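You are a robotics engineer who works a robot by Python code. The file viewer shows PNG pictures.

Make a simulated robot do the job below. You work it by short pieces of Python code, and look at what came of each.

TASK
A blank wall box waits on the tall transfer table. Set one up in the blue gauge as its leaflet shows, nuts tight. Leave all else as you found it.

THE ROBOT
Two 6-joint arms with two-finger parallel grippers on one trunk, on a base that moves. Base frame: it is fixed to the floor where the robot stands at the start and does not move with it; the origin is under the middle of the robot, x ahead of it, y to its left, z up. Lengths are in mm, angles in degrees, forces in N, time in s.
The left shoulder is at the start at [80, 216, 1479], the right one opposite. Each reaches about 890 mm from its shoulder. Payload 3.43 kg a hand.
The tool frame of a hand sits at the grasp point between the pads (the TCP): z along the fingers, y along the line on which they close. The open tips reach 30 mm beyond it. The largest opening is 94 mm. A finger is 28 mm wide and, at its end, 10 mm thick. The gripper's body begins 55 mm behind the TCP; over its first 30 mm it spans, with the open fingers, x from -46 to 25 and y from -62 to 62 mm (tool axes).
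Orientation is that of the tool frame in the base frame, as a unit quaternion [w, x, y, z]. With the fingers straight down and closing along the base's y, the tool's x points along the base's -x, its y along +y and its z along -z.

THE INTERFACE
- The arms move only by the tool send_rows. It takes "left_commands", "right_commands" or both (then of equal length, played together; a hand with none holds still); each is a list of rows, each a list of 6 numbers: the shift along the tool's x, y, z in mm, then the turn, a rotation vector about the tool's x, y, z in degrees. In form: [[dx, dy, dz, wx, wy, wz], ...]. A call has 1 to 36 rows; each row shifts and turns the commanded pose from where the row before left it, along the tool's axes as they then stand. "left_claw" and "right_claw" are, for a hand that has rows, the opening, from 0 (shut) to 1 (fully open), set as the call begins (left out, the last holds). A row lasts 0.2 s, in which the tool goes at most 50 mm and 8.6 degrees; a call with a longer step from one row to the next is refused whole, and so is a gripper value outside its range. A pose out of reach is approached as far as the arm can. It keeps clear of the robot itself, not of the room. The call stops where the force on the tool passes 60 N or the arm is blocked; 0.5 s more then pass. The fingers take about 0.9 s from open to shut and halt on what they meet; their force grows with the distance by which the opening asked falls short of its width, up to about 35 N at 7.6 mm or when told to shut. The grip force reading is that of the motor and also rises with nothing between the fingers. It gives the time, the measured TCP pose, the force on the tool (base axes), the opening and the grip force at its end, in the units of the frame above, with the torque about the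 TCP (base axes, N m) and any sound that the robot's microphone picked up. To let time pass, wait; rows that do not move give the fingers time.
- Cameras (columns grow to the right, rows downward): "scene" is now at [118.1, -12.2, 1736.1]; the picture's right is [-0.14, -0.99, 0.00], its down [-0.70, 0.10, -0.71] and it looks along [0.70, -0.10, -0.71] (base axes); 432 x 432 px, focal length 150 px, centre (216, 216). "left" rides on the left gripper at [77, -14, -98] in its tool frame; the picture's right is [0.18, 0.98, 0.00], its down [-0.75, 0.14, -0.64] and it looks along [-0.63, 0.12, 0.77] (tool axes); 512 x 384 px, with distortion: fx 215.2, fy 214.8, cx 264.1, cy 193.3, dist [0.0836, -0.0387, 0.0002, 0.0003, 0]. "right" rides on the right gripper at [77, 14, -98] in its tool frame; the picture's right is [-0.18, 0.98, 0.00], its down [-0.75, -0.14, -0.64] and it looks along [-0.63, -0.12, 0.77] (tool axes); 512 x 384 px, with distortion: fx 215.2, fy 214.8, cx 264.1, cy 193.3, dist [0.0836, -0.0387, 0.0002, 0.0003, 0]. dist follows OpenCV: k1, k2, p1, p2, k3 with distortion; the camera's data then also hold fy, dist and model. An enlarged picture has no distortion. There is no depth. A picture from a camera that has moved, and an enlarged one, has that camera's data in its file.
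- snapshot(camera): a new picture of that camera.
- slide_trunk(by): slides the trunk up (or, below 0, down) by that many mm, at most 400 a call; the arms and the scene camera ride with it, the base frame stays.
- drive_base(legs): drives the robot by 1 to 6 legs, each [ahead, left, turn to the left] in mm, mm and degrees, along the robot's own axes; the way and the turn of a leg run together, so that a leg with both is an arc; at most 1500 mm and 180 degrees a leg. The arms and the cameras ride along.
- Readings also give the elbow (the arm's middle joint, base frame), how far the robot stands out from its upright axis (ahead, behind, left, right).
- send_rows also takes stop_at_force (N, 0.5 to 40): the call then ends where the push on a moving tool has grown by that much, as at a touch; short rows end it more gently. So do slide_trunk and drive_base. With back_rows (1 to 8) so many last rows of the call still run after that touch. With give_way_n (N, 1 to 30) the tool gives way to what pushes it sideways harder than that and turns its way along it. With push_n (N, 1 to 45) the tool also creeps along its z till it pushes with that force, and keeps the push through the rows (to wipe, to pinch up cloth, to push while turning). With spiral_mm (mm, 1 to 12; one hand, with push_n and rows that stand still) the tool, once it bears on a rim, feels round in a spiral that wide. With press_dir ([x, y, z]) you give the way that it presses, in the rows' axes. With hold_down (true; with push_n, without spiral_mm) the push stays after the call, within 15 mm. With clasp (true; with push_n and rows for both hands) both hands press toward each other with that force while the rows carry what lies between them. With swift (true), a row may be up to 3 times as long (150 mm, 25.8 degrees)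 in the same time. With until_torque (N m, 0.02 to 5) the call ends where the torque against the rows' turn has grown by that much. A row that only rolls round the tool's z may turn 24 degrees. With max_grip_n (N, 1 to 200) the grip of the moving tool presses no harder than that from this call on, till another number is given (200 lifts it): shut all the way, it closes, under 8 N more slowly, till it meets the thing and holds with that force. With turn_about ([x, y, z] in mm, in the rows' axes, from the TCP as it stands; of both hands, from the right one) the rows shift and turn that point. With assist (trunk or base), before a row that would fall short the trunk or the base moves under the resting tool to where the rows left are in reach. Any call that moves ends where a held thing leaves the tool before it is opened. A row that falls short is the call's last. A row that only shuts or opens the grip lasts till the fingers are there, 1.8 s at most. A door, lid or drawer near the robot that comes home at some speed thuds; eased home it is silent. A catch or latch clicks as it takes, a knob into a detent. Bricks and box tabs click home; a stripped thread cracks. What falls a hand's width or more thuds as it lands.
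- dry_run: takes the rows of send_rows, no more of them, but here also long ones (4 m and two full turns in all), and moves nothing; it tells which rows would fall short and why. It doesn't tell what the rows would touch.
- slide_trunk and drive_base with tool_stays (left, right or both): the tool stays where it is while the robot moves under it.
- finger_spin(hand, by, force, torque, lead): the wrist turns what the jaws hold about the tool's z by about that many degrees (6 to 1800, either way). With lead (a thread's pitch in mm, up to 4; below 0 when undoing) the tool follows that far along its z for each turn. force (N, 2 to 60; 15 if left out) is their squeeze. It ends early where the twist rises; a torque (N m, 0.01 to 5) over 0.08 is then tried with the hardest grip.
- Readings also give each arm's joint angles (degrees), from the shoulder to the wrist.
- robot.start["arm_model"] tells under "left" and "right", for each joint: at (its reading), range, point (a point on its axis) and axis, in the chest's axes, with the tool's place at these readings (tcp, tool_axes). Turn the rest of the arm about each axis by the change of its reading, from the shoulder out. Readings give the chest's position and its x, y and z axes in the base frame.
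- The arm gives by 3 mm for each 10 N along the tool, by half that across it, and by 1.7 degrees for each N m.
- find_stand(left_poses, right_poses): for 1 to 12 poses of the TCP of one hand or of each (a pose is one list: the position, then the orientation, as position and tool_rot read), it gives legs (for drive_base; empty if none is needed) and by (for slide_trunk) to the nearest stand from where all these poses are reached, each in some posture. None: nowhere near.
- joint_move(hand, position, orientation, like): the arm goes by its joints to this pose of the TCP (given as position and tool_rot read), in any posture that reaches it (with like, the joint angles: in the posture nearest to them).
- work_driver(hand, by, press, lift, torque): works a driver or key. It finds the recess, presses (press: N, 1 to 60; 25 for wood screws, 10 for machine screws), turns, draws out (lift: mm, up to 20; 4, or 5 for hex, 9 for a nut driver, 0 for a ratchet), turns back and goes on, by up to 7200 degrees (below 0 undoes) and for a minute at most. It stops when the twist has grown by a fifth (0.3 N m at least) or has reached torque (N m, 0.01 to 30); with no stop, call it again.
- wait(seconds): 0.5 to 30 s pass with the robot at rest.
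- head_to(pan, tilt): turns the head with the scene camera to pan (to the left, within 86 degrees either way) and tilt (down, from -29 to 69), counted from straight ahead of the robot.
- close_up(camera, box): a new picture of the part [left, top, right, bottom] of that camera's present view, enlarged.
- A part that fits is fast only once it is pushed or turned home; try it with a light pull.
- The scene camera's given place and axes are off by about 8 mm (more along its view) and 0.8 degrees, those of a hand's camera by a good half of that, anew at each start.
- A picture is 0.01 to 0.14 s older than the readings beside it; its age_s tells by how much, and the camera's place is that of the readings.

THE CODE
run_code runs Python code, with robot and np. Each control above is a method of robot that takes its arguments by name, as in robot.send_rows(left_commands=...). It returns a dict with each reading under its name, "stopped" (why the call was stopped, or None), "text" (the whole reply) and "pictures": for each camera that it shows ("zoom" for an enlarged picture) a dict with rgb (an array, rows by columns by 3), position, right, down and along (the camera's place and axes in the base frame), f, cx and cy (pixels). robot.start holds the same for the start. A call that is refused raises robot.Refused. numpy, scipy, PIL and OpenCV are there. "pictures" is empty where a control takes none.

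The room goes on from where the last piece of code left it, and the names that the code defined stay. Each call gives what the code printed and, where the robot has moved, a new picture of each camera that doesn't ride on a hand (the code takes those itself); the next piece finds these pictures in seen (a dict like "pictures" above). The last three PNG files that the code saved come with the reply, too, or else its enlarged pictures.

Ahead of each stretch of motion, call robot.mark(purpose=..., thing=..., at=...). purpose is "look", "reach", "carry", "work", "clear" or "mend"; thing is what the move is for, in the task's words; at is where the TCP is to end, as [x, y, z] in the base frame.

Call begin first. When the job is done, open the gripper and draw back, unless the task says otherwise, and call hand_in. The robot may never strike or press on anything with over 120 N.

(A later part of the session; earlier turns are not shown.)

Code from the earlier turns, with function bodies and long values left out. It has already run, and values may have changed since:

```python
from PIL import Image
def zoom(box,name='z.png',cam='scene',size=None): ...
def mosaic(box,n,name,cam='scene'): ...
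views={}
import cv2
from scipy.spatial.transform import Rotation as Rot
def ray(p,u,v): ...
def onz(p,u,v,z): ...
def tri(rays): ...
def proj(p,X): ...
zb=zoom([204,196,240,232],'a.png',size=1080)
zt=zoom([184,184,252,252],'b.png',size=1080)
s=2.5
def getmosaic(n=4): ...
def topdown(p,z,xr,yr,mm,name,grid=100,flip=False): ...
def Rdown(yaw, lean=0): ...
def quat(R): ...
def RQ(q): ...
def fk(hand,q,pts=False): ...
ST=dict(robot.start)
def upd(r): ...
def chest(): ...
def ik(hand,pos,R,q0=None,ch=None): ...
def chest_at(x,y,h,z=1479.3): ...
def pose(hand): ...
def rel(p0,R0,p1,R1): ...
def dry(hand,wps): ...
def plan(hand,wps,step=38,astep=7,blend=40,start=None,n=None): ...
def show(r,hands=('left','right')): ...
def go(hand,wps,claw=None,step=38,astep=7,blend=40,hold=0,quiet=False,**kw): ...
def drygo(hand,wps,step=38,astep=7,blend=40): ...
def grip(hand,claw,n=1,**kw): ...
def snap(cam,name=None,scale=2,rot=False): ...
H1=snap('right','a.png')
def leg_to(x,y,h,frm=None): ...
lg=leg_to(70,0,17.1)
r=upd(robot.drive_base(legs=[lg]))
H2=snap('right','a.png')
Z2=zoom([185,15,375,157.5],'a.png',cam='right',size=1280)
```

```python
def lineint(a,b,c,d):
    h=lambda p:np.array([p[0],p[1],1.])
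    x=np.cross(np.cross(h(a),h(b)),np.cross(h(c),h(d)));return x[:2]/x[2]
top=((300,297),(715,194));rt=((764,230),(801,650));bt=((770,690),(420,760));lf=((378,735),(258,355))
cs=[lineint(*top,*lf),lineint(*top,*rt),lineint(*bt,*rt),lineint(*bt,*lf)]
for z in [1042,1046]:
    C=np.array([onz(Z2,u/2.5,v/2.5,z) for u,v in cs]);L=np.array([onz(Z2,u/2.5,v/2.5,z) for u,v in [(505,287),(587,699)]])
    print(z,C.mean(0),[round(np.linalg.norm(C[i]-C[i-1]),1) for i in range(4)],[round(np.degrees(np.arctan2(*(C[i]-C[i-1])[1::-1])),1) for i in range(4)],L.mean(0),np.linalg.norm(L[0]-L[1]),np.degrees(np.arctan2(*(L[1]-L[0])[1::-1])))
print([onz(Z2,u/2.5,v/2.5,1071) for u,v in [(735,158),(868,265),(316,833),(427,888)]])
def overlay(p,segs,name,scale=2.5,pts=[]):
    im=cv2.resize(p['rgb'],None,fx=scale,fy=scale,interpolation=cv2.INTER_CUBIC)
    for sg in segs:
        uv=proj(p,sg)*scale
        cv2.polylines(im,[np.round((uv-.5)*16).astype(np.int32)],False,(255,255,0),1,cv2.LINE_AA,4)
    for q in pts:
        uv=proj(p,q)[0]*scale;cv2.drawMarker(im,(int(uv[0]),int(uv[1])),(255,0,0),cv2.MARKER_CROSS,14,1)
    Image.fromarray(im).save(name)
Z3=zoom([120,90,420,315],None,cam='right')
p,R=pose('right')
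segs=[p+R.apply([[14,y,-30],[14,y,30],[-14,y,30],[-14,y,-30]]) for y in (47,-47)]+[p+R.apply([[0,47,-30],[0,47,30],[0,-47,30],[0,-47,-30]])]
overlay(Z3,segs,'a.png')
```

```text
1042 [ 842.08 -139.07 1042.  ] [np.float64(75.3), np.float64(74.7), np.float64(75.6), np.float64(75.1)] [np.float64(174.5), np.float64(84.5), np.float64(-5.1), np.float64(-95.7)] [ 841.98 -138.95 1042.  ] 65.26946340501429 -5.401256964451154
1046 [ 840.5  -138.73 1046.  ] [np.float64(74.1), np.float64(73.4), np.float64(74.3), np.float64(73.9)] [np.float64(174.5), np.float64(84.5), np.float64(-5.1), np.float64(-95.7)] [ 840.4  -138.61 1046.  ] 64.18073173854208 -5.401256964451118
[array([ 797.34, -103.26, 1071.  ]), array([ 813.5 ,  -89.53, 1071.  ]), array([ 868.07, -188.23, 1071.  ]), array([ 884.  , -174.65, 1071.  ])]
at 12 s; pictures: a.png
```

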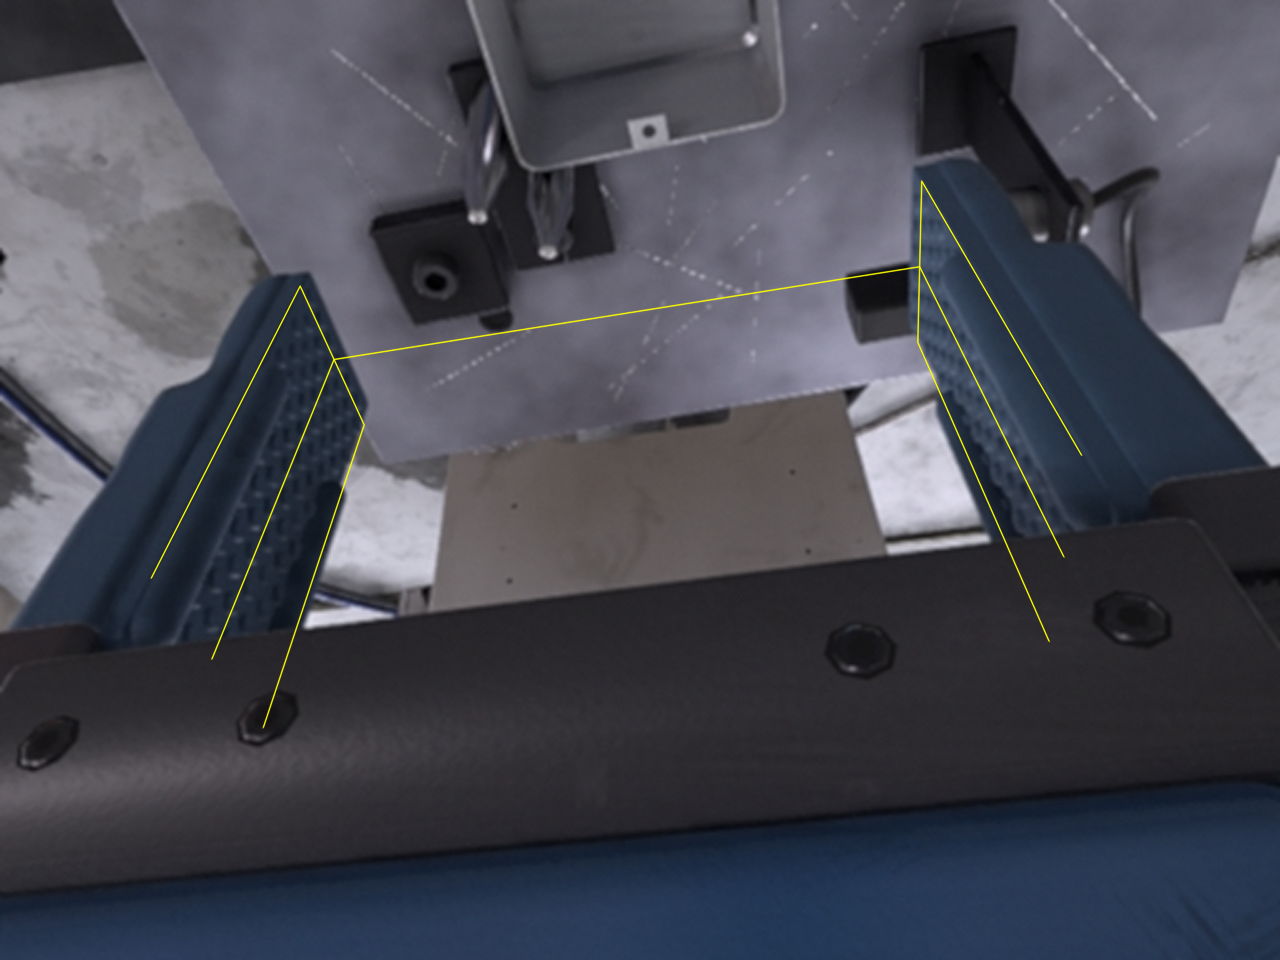

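```python
wps=[([844,-139,1125],Rdown(-5.4,0)),([844,-139,1054],Rdown(-5.4,0))]
t=drygo('right',wps,step=25)
if 'every' in t:
    r=go('right',wps,step=25,blend=25)
    Z4=zoom([110,60,430,300],None,cam='right')
    p,R=pose('right')
    def sq(c,yaw,a=37.5,b=None):
        b=b or a
        return np.array(c)+Rot.from_euler('z',yaw,degrees=True).apply([[a,b,0],[a,-b,0],[-a,-b,0],[-a,b,0],[a,b,0]])
    overlay(Z4,[sq([842,-139,1042],-5.4),sq([842,-139,993],-5.4)],'a.png')
```

```text
8 every row is in reach
t 14.0 stopped: None
right [844.8, -138.9, 1051.4] ypr [-5.5  -0.01 -0.11] F [0.2, -0.1, 0.7] T [-0.02, -0.02, 0.02] w 94.1 gf 0.1 q [13.2, 53.9, 0.0, 35.8, -0.2, -89.8, 9.5]
  > right joints allow a turn about the tool's z of: [160.0, -180.0]
base [77.5, 1.8, 17.1] chest [75.4, 0.5, 1478.3]
at 14 s; pictures: scene, a.png
```

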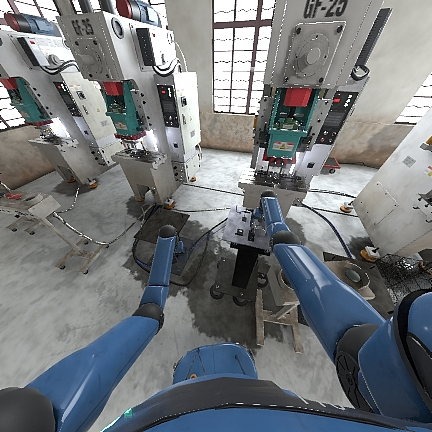

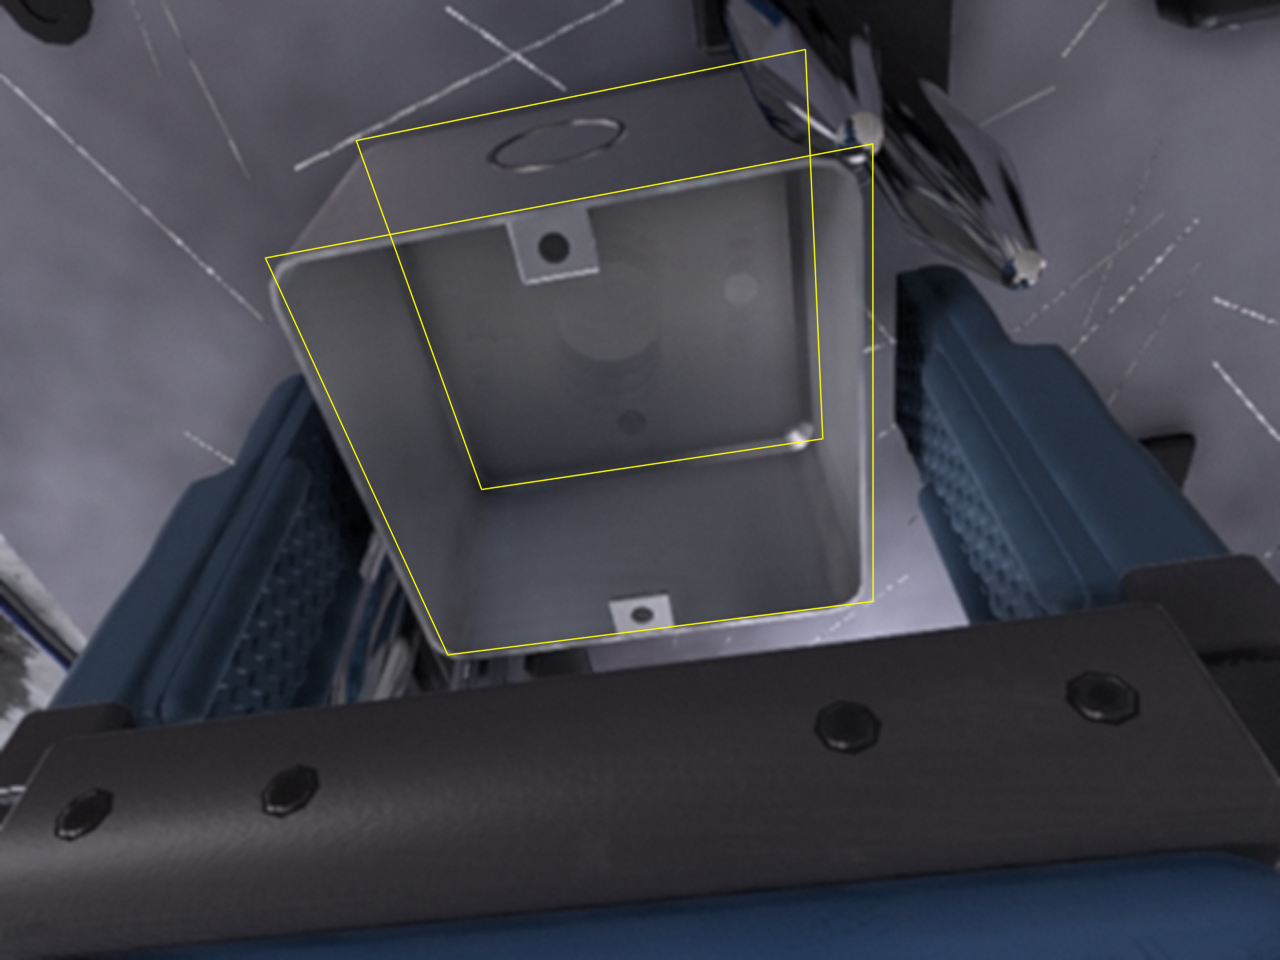

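```python
r=grip('right',0,max_grip_n=25)
Z5=zoom([110,60,430,300],'a.png',cam='right');P5=pose('right')
if 68<r['right_gripper_width']<78:
    robot.mark(purpose='carry',thing='blank wall box',at=[700,-150,1150])
    p,R=pose('right')
    wps=[(p+[0,0,125],Rdown(-5.4,0)),([730,-140,1172],Rdown(5,18))]
    t=drygo('right',wps,step=25,blend=20)
```

```text
t 15.4 stopped: None
right [845.0, -138.8, 1051.4] ypr [-5.5   0.11 -0.12] F [0.5, -0.3, 1.5] T [0.07, -0.07, 0.03] w 79.1 gf 20.6 q [13.2, 54.1, 0.0, 35.5, -0.2, -89.6, 9.5]
  > left_mean force: [-0.09, -0.05, 0.29]
  > right_mean force: [-0.07, -0.06, 0.68]
  > right joints allow a turn about the tool's z of: [160.0, -180.0]
base [77.5, 1.8, 17.1] chest [75.2, 0.7, 1478.3]
at 15 s; pictures: scene, a.png
```

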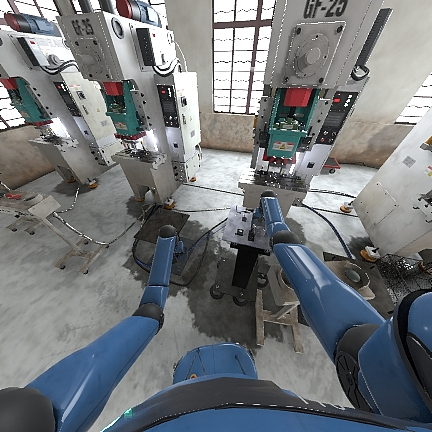

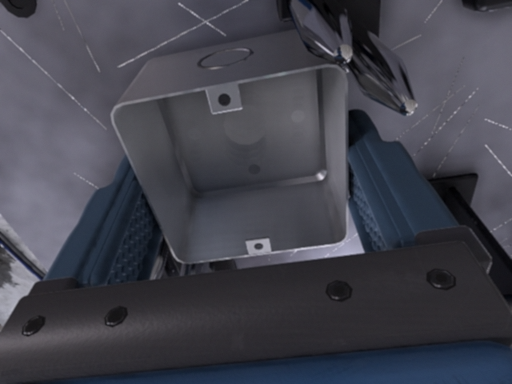

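```python
r=upd(robot.wait(seconds=0.5));show(r,('right',))
Z5=zoom([160,70,380,235],'a.png',cam='right',size=1280)
zoom([228,205,272,249],'b.png',size=900)
```

```text
t 15.9 stopped: None
right [845.1, -138.8, 1051.4] ypr [-5.5   0.11 -0.12] F [0.5, -0.1, 0.9] T [-0.12, -0.07, 0.02] w 79.1 gf 20.5 q [13.2, 54.1, 0.0, 35.5, -0.2, -89.6, 9.5]
  > left_mean force: [0.28, -0.31, 0.03]
  > right_mean force: [-0.02, 0.04, 1.14]
base [77.5, 1.8, 17.1] chest [75.3, 0.7, 1478.3]
at 16 s; pictures: scene, a.png, b.png
```

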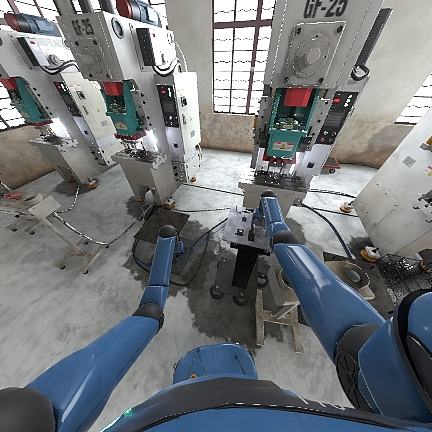

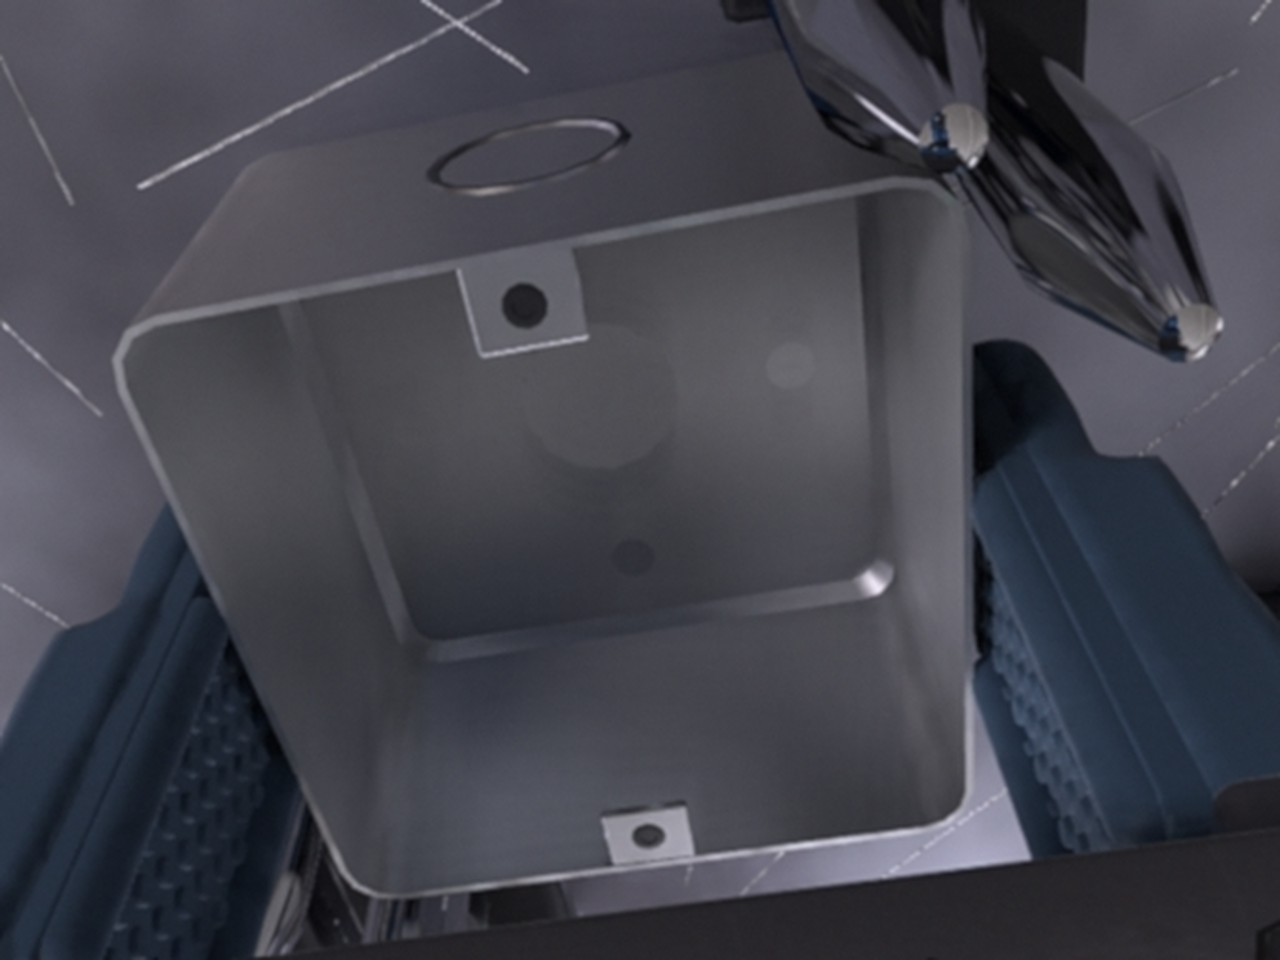

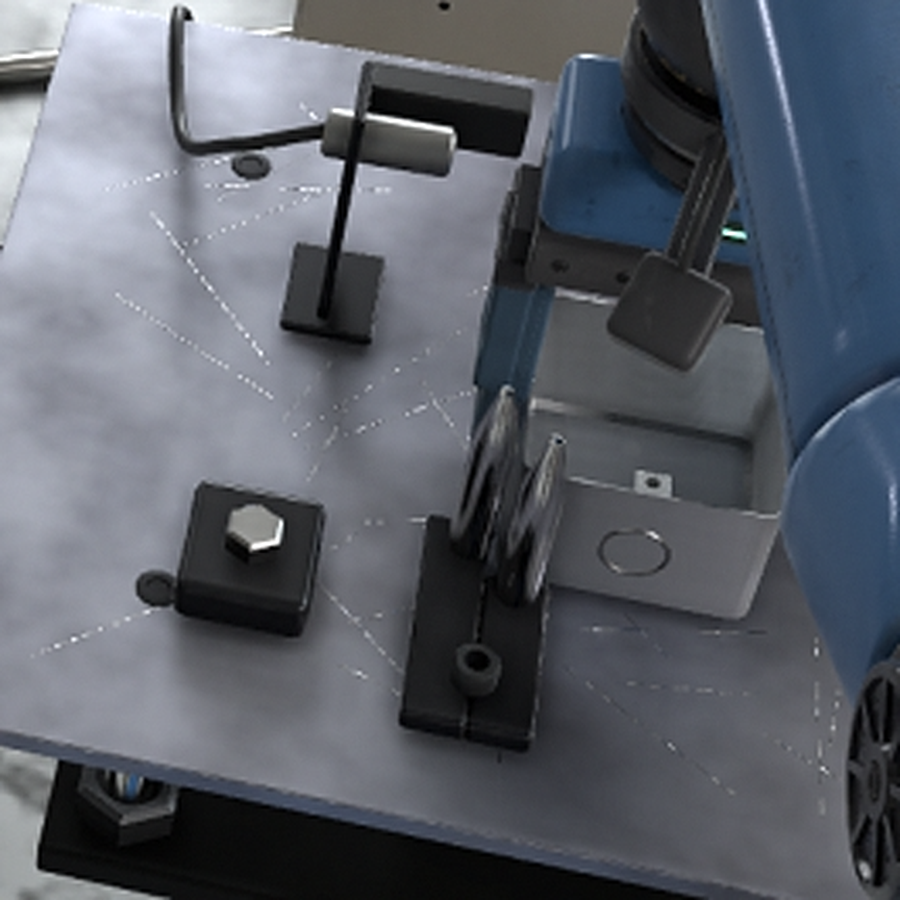

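```python
robot.mark(purpose='carry',thing='blank wall box',at=[620,-90,1150])
p,R=pose('right');Pgrip=(p,R)
wps=[(p+[0,0,125],Rdown(-5.4,0)),([740,-125,1172],Rdown(3,14)),([620,-90,1150],Rdown(12,27))]
t=drygo('right',wps,step=25,blend=25)
if 'every' in t:
    r=go('right',wps,step=25,blend=25,hold=0)
    Z6=zoom([160,70,380,235],'a.png',cam='right',size=1280)
print('fan L',[onz(views['L'],316/3,714/3,z) for z in (1100,1200,1300)])
b=onz(views['R'],638/3,720/3,20);print('fan R base',b)
o,d=ray(views['R'],640/3,562/3);tt=np.linalg.norm((b-o)[:2])/np.linalg.norm(d[:2]);print(o+d*tt, tt*46/450)
print('bench',[onz(views['R'],u/3,v/3,z) for z in (750,850) for u,v in [(1022,626),(1135,719)]])
print('wall',onz(views['L'],0,880/3,0),onz(views['R'],1030/3,690/3,0))
```

```text
16 right hand would fall short: row 8, 9, 10, 11, 12, 13, 14, 15 (row 8: joint 5 at its end (1 is at the shoulder); short by 14.0 mm and 2.0 degrees; another posture of the arm reaches the last pose; with assist the robot looks for a place from which the rows are in reach)
fan L [array([-854.89, 1328.06, 1100.  ]), array([-722.75, 1146.56, 1200.  ]), array([-590.61,  965.06, 1300.  ])]
fan R base [  564.97 -2631.16    20.  ]
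[  543.67 -2635.42  1113.16] 272.46957561063755
bench [array([-1713.19, -2942.77,   750.  ]), array([-1604.09, -1928.73,   750.  ]), array([-1540.49, -2664.02,   850.  ]), array([-1442.09, -1749.41,   850.  ])]
wall [-2846.41  1848.61     0.  ] [-2332.24 -3589.28     0.  ]
at 16 s; pictures: scene
```

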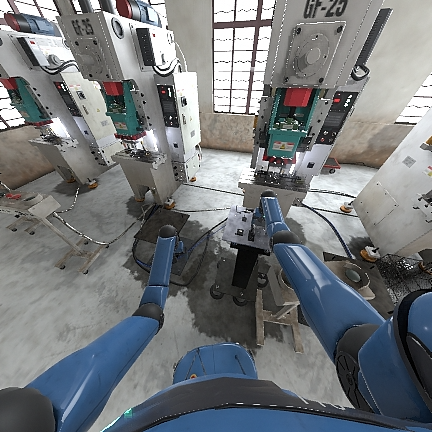

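```python
def chk(hand,wps,**kw):
    rows,ps=plan(hand,wps,**kw);q=None;Q=[];E=[]
    for p,R in ps:
        q,e=ik(hand,p,R,q);Q.append(q);E.append(e)
    Q=np.array(Q);print('qmin',Q.min(0),'qmax',Q.max(0),'err',round(max(E),1))
p,R=pose('right')
wps=[(p+[0,0,122],Rdown(-5.4,0)),([770,-130,1170],Rdown(1,16)),([680,-115,1160],Rdown(8,26)),([600,-100,1140],Rdown(12,28))]
chk('right',wps,step=28,blend=25)
t=drygo('right',wps,step=28,blend=25)
if 'every' in t:
    r=go('right',wps,step=28,blend=25,hold=0)
    Z6=zoom([160,70,380,235],'a.png',cam='right',size=1280)
```

```text
qmin [   5.22    2.12    0.     38.91   -1.26 -113.67   -0.09] qmax [ 13.3   54.17   0.   134.01   0.09 -92.38   9.42] err 0.0
15 every row is in reach
t 17.3 stopped: stopped in row 6 (right hand): the held thing left the tool; the commanded pose is now the measured one
right [836.2, -136.7, 1169.2] ypr [-4.59 -2.28  0.32] F [-0.2, 0.0, 0.7] T [0.05, 0.02, 0.02] w 61.6 gf 0.1 q [13.1, 51.8, 0.0, 61.0, -0.1, -110.5, 8.7]
  > right joints allow a turn about the tool's z of: [160.0, -180.0]
  > stopped in row 6 (right hand): the held thing left the tool; the commanded pose is now the measured one
base [77.5, 1.8, 17.1] chest [74.9, 0.6, 1478.3]
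at 17 s; pictures: scene, a.png
```

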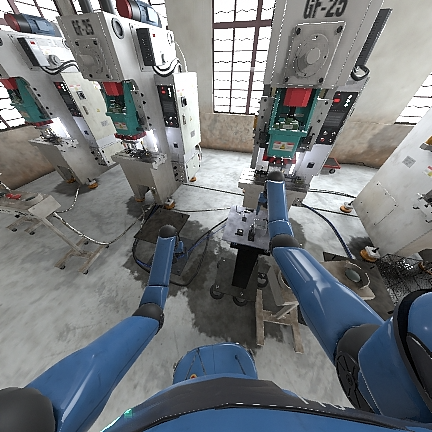

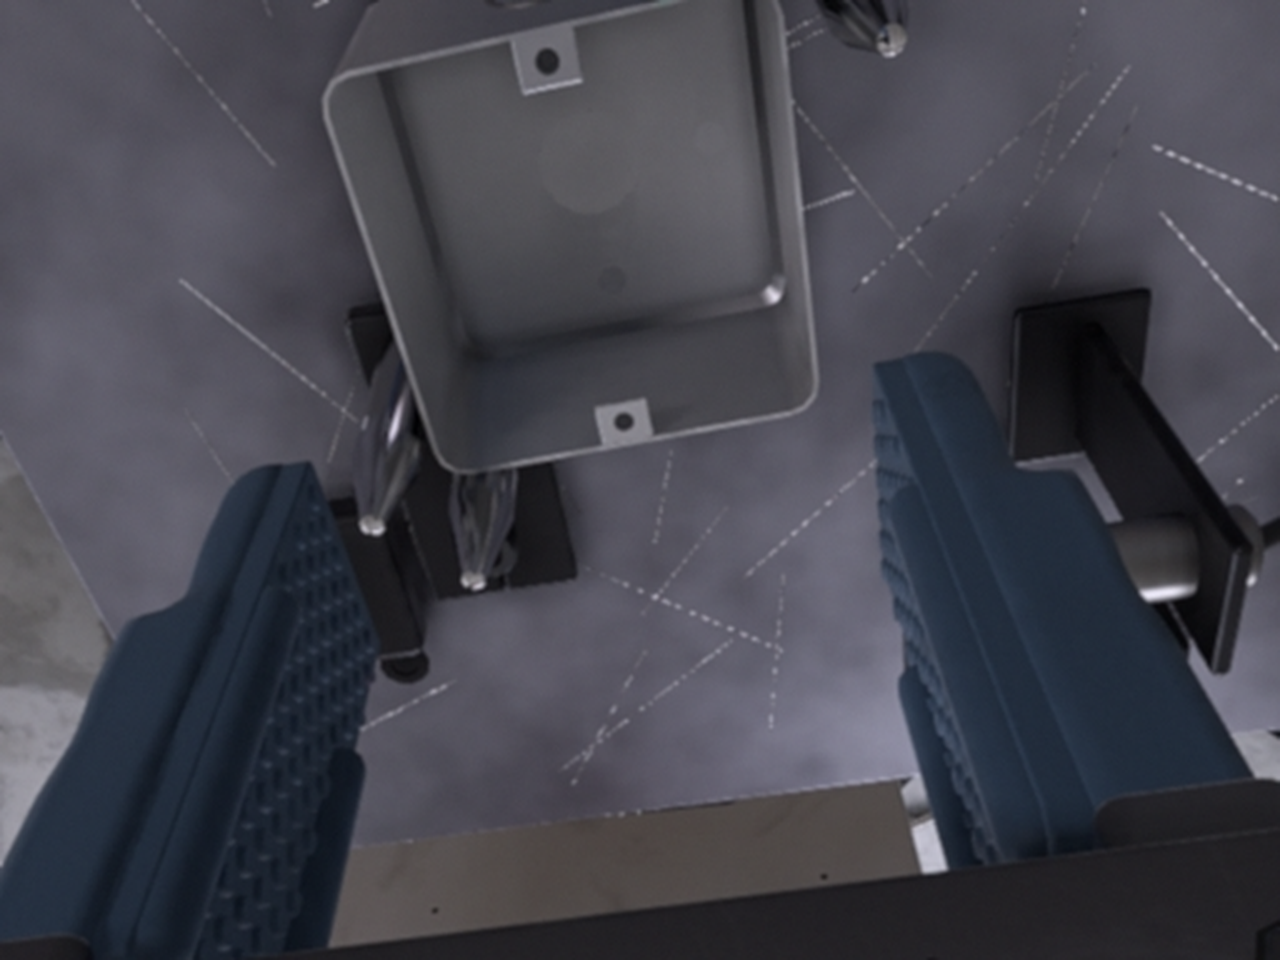

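```python
def toolray(pic,P,u,v):
    o,d=ray(pic,u,v);return P[1].inv().apply(o-P[0]),P[1].inv().apply(d)
P6=pose('right');mir=np.array([1,-1,1])
for nm,a,b in [('tip near',(311,463),(876,364)),('tip far',(377,640),(885,572)),('wide far',(357,752),(902,675)),('wide near',(277,590),(903,488)),('outer step',(133,620),(1075,472)),('step in',(182,600),(1020,470)),('tipouter',(240,472),(960,358))]:
    o1,d1=toolray(Z6,P6,a[0]/2.5,a[1]/2.5);o2,d2=toolray(Z6,P6,b[0]/2.5,b[1]/2.5)
    print(nm,tri([(o1*mir,d1*mir),(o2,d2)]))
Z7=zoom([185,35,375,177.5],None,cam='right')
topdown(Z7,1043,(770,920),(-215,-65),0.16,'a.png',20)
topdown(Z2,1043,(770,920),(-215,-65),0.16,'b.png',20)
zoom([248,192,284,228],'c.png',size=900)
```

```text
tip near (array([13.84, 31.85, 30.99]), [0.1, 0.1])
tip far (array([-10.55,  31.13,  28.31]), [0.58, 0.58])
wide far (array([-7.88, 29.22,  4.87]), [0.04, 0.04])
wide near (array([14.44, 30.04,  4.17]), [0.08, 0.08])
outer step (array([13.36, 45.41,  4.31]), [0.09, 0.09])
step in (array([12.88, 41.22,  7.15]), [0.2, 0.2])
tipouter (array([12.83, 40.97, 32.47]), [0.52, 0.52])
at 19 s; pictures: a.png, b.png, c.png
```

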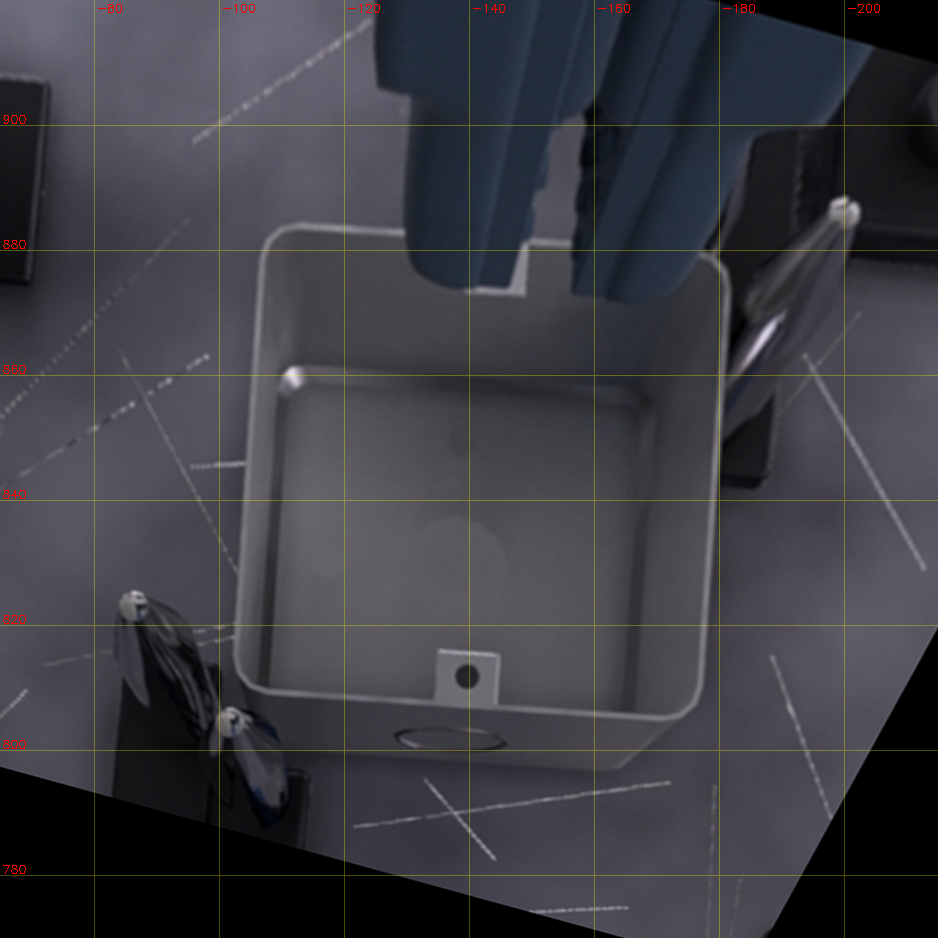

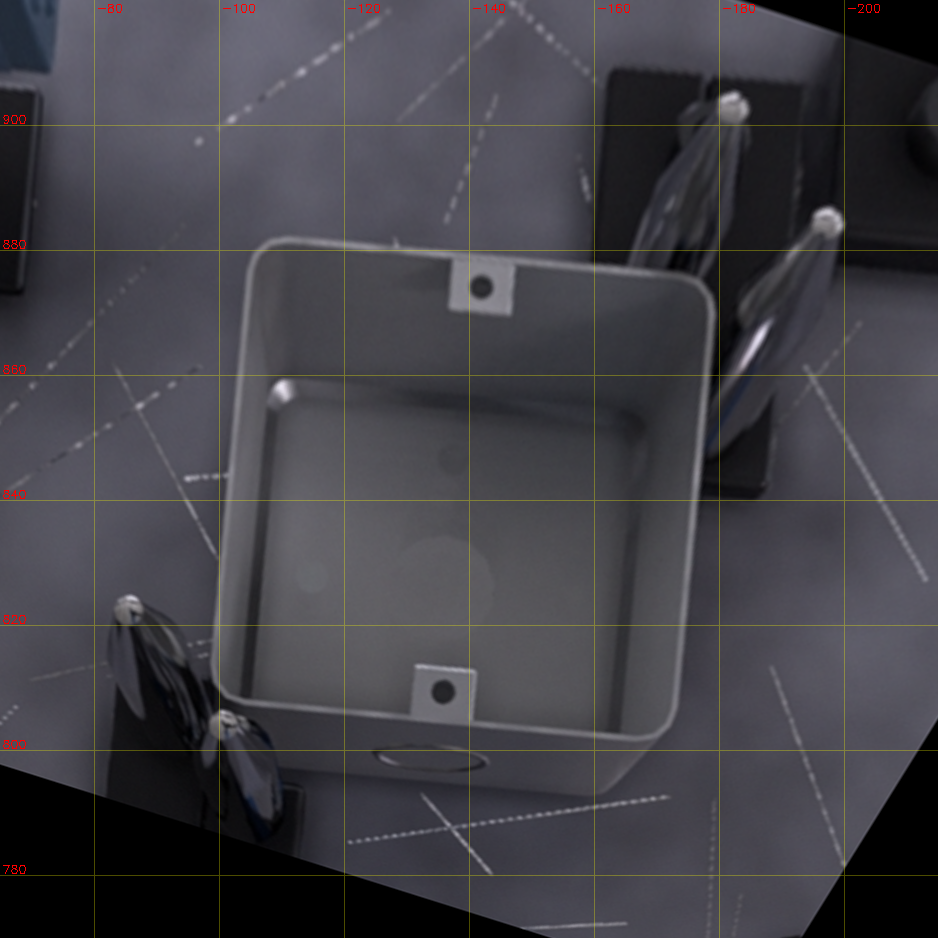

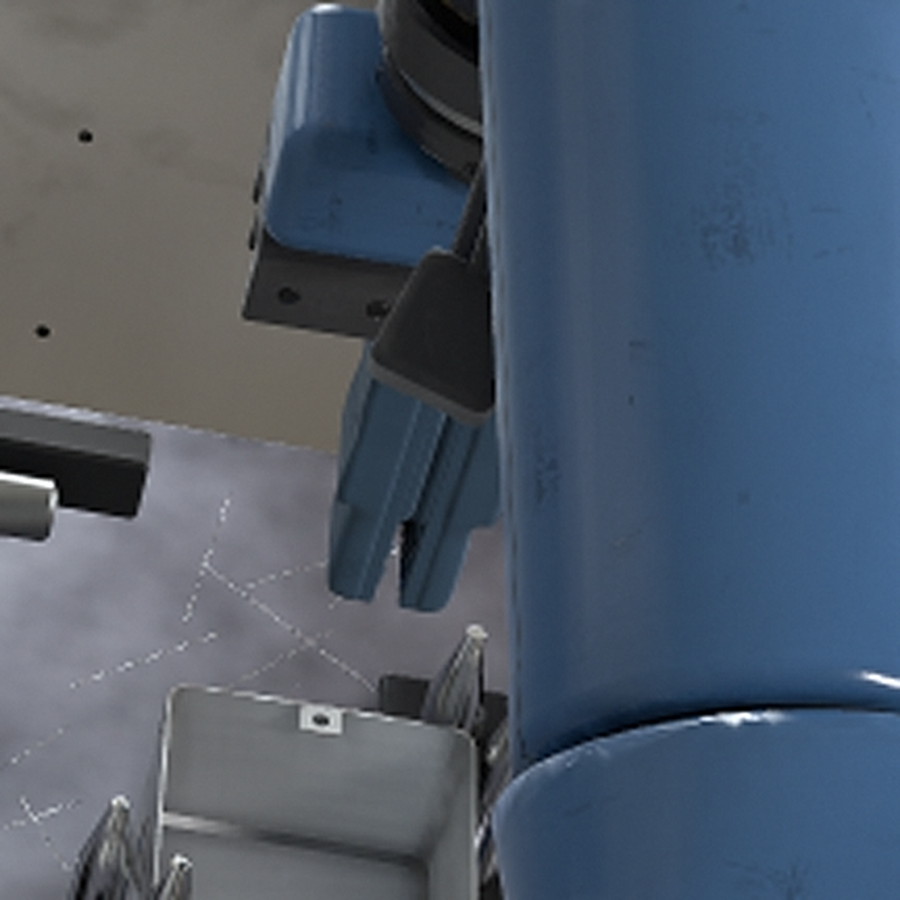

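```python
r=robot.snapshot(camera='right');print(r['text'],r.keys())
Z8=zoom([225,110,315,240],'a.png',cam='right',size=1280)
print(Z8['rgb'].shape,Z8['f'])
# where was the rim in the tool frame at the grip?
lg=[(524,305),(648,835)]
for z in [2,4,6,8,10]:
    P=[]
    for u,v in lg:
        o,d=toolray(Z5,Pgrip,u/2.5,v/2.5);P.append(o+d*(z-o[2])/d[2])
    print(z,P,np.linalg.norm(P[0]-P[1]))
for a,b in [((524,305),(505,287)),((648,835),(587,699))]:
    print(tri([ray(Z5,a[0]/2.5,a[1]/2.5),ray(Z2,b[0]/2.5,b[1]/2.5)]))
Image.fromarray(Z5['rgb'][100:384,330:512]).resize((728,1136),Image.LANCZOS).point(lambda v:min(255,v*2.2)).save('b.png')
```

```text
taken dict_keys(['stopped', 'text', 'taken', 'pictures'])
(384, 512, 3) 640.0
2 [array([37.63, -0.09,  2.  ]), array([-23.64,  -0.07,   2.  ])] 61.27247295069485
4 [array([36.85, -0.38,  4.  ]), array([-25.66,  -0.35,   4.  ])] 62.5104862008029
6 [array([36.08, -0.67,  6.  ]), array([-27.67,  -0.64,   6.  ])] 63.748499450910955
8 [array([35.3 , -0.95,  8.  ]), array([-29.69,  -0.92,   8.  ])] 64.98651270101898
10 [array([34.52, -1.24, 10.  ]), array([-31.7 ,  -1.21,  10.  ])] 66.22452595112703
(array([ 807.55, -135.3 , 1049.58]), [0.05, 0.05])
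(array([ 872.59, -141.89, 1045.41]), [0.21, 0.21])
at 19 s; pictures: a.png, b.png
```

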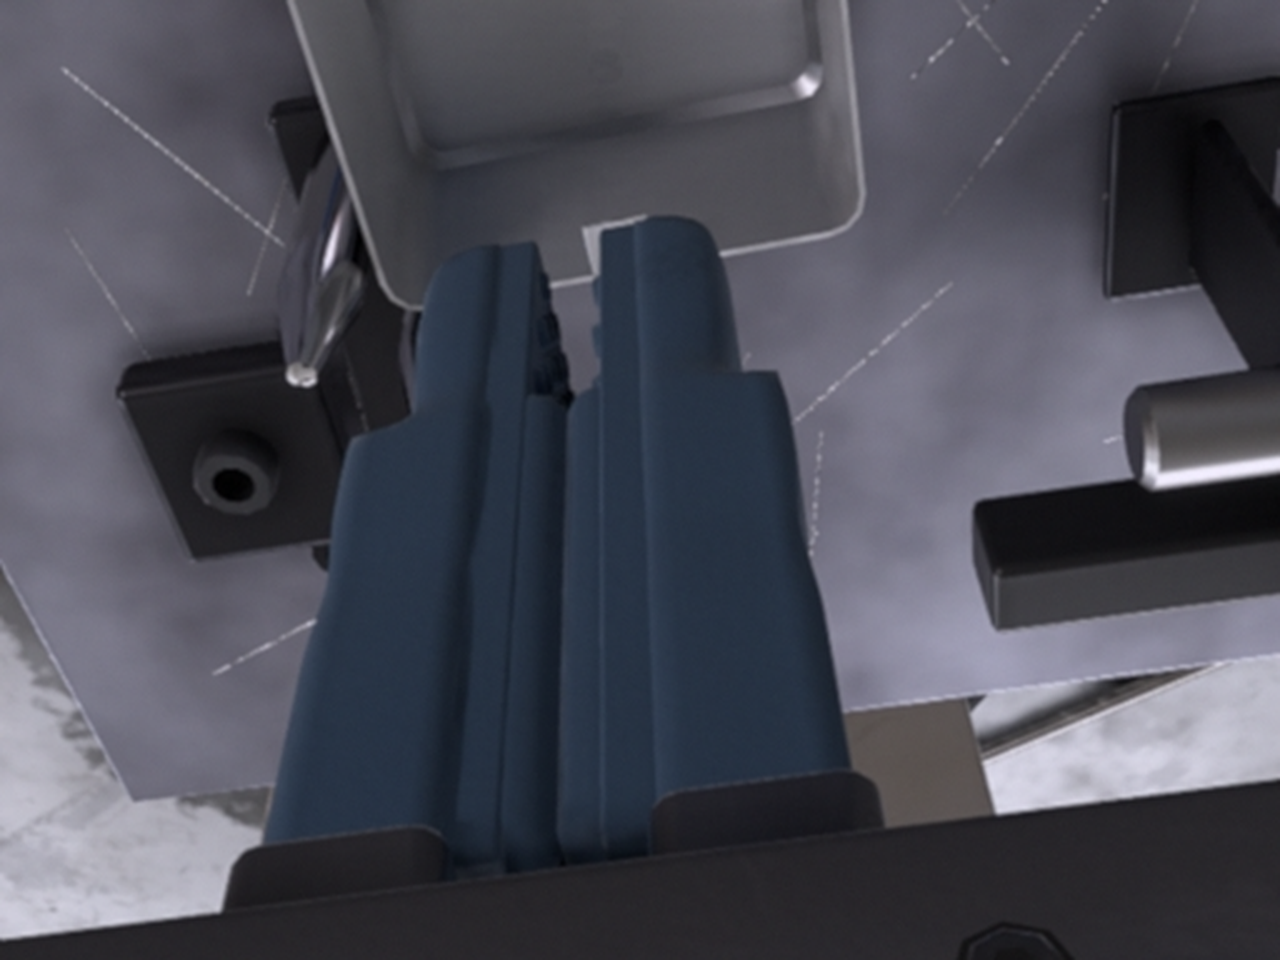

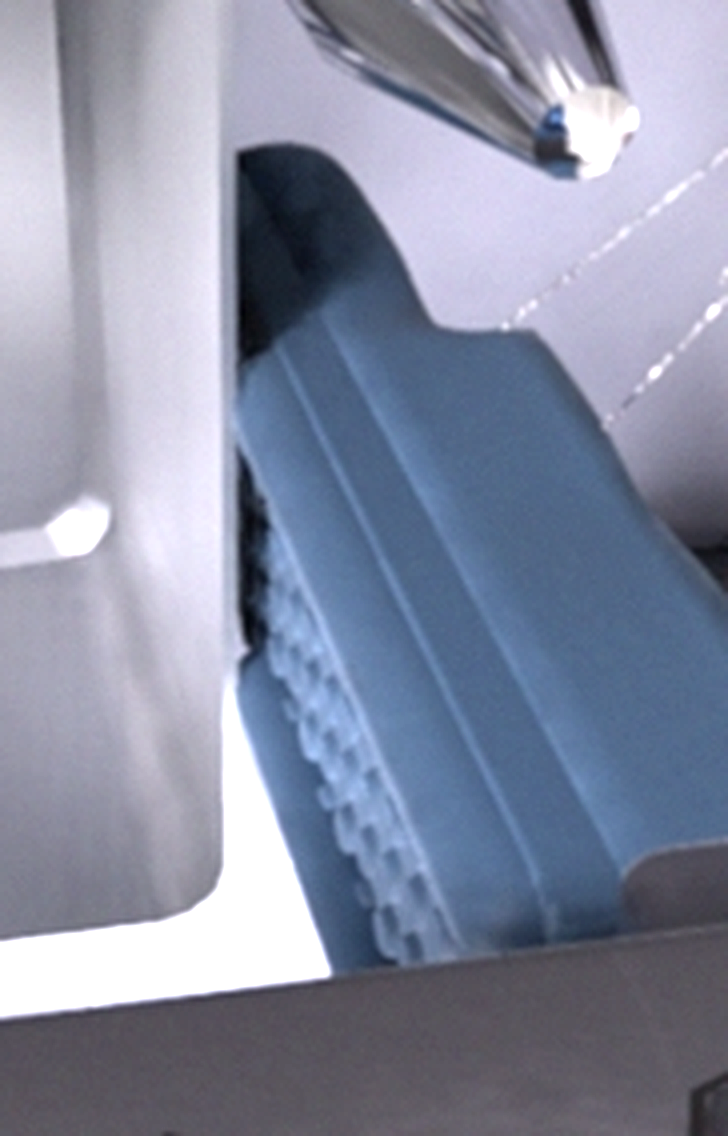

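```python
robot.mark(purpose='mend',thing='blank wall box',at=[845,-140.5,1058])
rows,_=plan('right',[([845,-140.5,1125],Rdown(-4.6,0)),([845,-140.5,1059],Rdown(-4.6,0))],step=12,blend=20)
print(len(rows))
r=go('right',[([845,-140.5,1125],Rdown(-4.6,0)),([845,-140.5,1059],Rdown(-4.6,0))],claw=1,step=10,blend=20,max_grip_n=200)
Z4=zoom([160,70,380,235],'a.png',cam='right',size=1280)
```

```text
11
t 22.1 stopped: None
right [844.7, -140.8, 1058.2] ypr [-4.59 -0.12 -0.22] F [0.8, 1.4, -0.8] T [-0.03, -0.01, 0.05] w 93.6 gf 0.1 q [13.4, 53.1, 0.0, 38.8, -0.2, -91.6, 8.4]
  > right joints allow a turn about the tool's z of: [160.0, -180.0]
base [77.5, 1.8, 17.1] chest [75.5, 0.6, 1478.3]
at 22 s; pictures: scene, a.png
```

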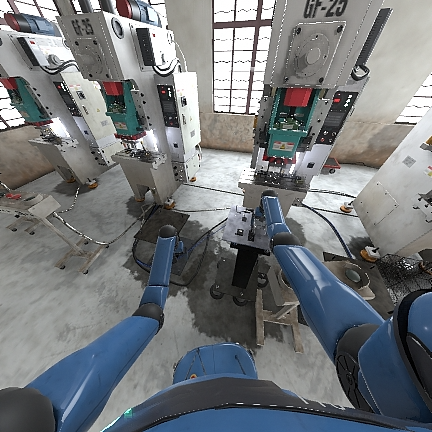

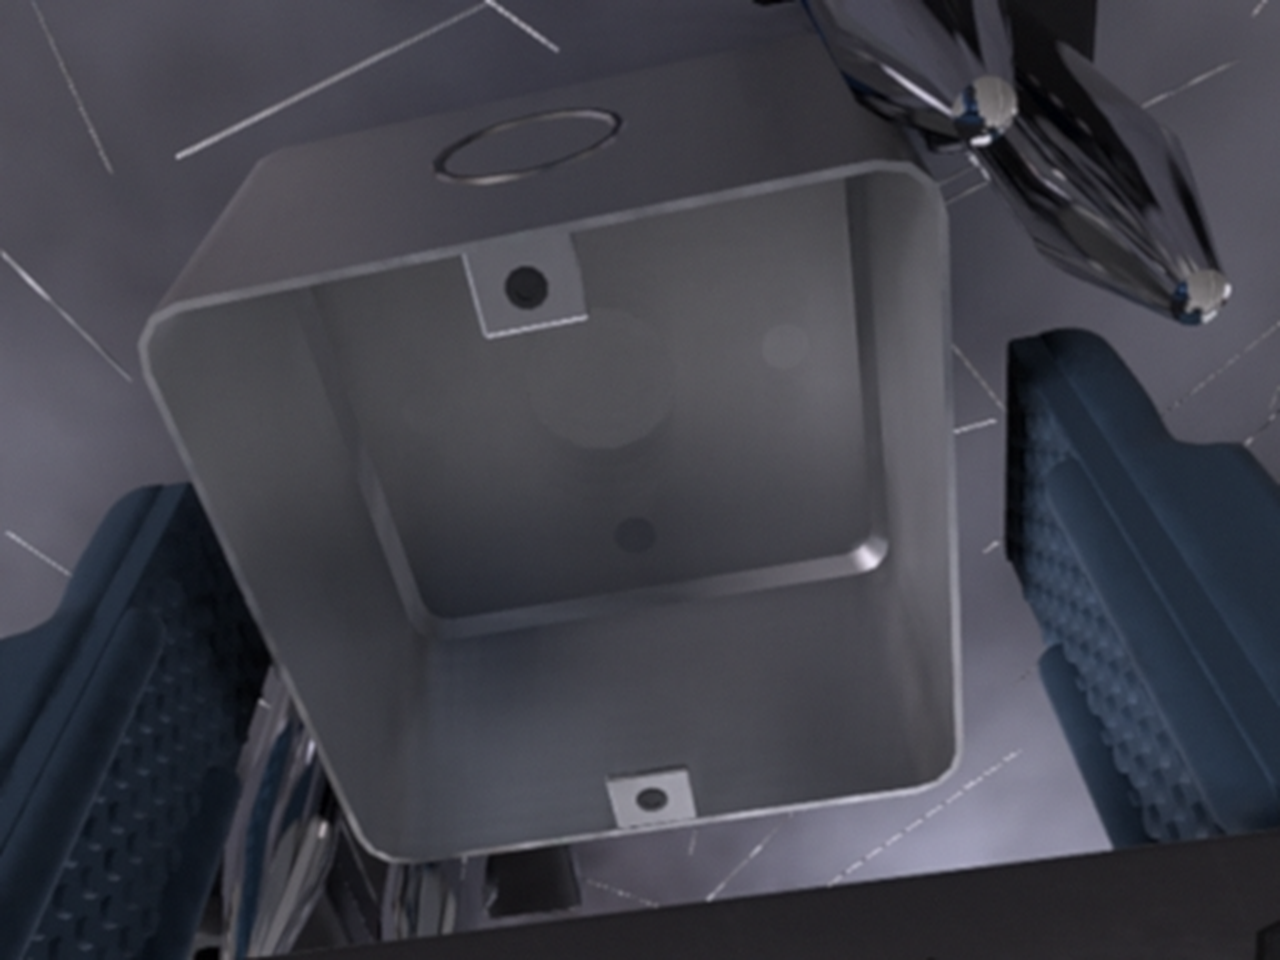

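```python
r=grip('right',0)
Z5=zoom([160,70,380,235],'a.png',cam='right',size=1280);Pgrip=pose('right')
```

```text
t 23.8 stopped: None
right [844.8, -141.1, 1057.8] ypr [-4.59 -0.01 -0.23] F [-0.5, 0.3, 0.4] T [-0.06, 0.0, 0.03] w 74.2 gf 34.7 q [13.4, 53.1, 0.0, 38.6, -0.2, -91.6, 8.4]
  > left_mean force: [-0.03, -0.02, -0.19]
  > right_mean force: [-0.03, -0.03, -0.05]
  > right joints allow a turn about the tool's z of: [160.0, -180.0]
base [77.5, 1.8, 17.1] chest [75.7, 0.6, 1478.3]
at 24 s; pictures: scene, a.png
```

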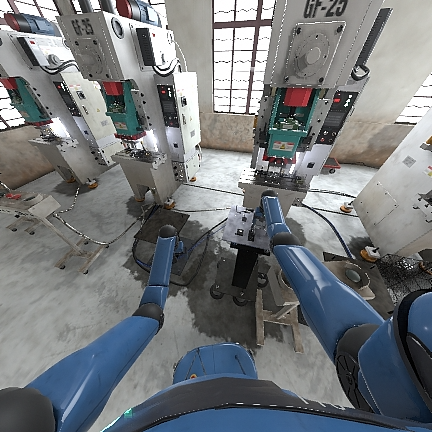

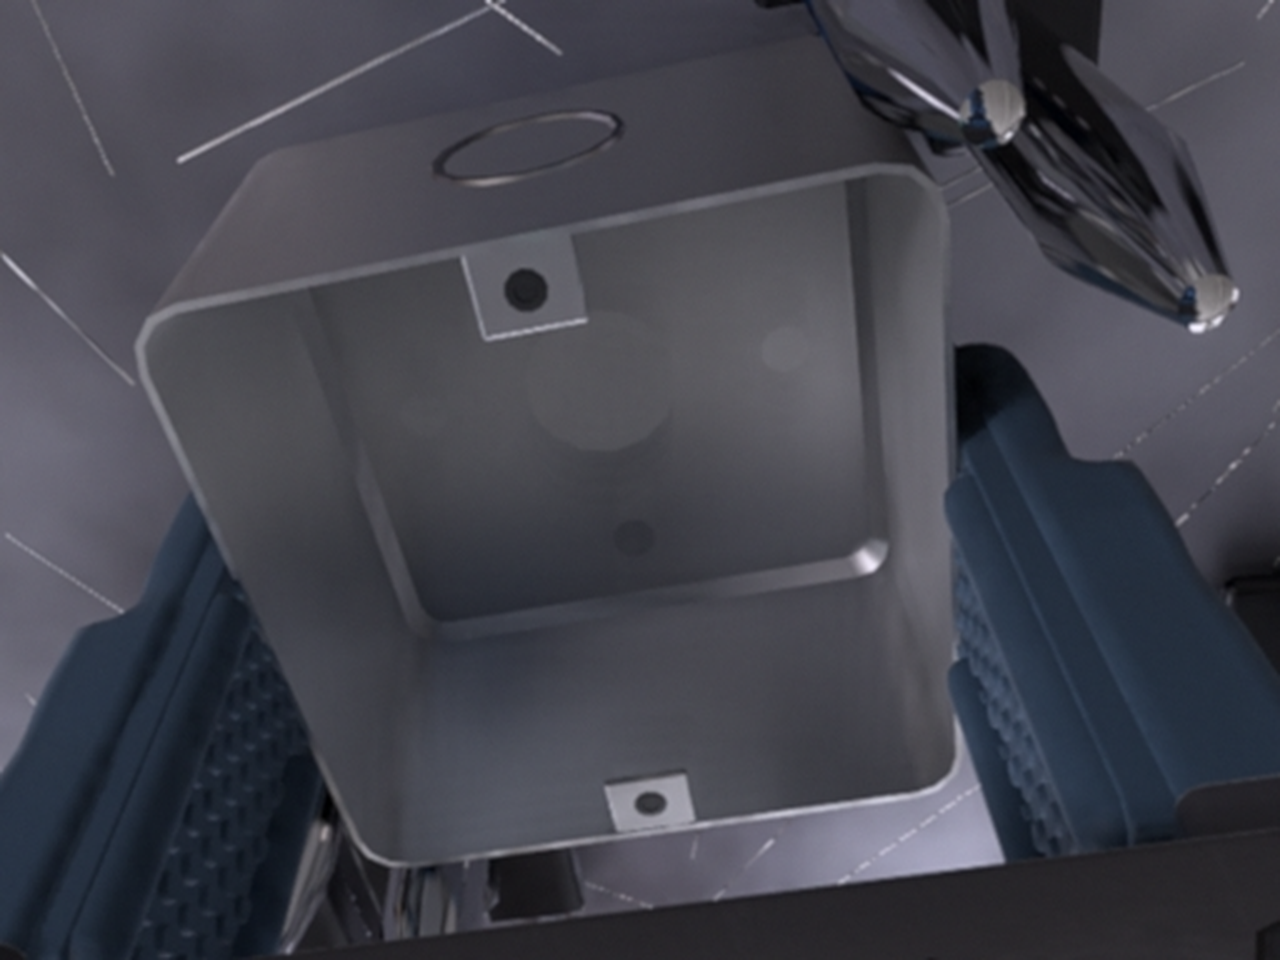

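```python
robot.mark(purpose='carry',thing='blank wall box',at=[600,-100,1145])
p,R=pose('right')
wps=[(p+[0,0,120],R),([770,-130,1175],Rdown(1,17)),([680,-115,1165],Rdown(8,27)),([600,-100,1145],Rdown(12,29))]
chk('right',wps,step=18,blend=22)
t=drygo('right',wps,step=18,blend=22)
if 'every' in t:
    r=go('right',wps,step=18,blend=22,hold=0)
    Z6=zoom([160,70,380,235],'a.png',cam='right',size=1280)
    zoom([215,190,295,270],'b.png',size=900)
```

```text
qmin [   5.19    2.03    0.     40.21   -1.38 -113.99   -0.07] qmax [ 13.43  54.53   0.   134.92   0.07 -93.14   8.35] err 0.0
23 every row is in reach
t 28.9 stopped: None
right [601.5, -100.6, 1147.1] ypr [ 12.23 -28.88  -0.07] F [-0.3, 0.9, -1.7] T [0.02, 0.02, 0.0] w 74.2 gf 35.1 q [5.4, 2.5, 0.0, 134.6, 0.2, -108.3, -0.1]
  > right joints allow a turn about the tool's z of: [170.0, -170.0]
base [77.5, 1.8, 17.1] chest [75.4, 0.7, 1478.3]
at 29 s; pictures: scene, a.png, b.png
```

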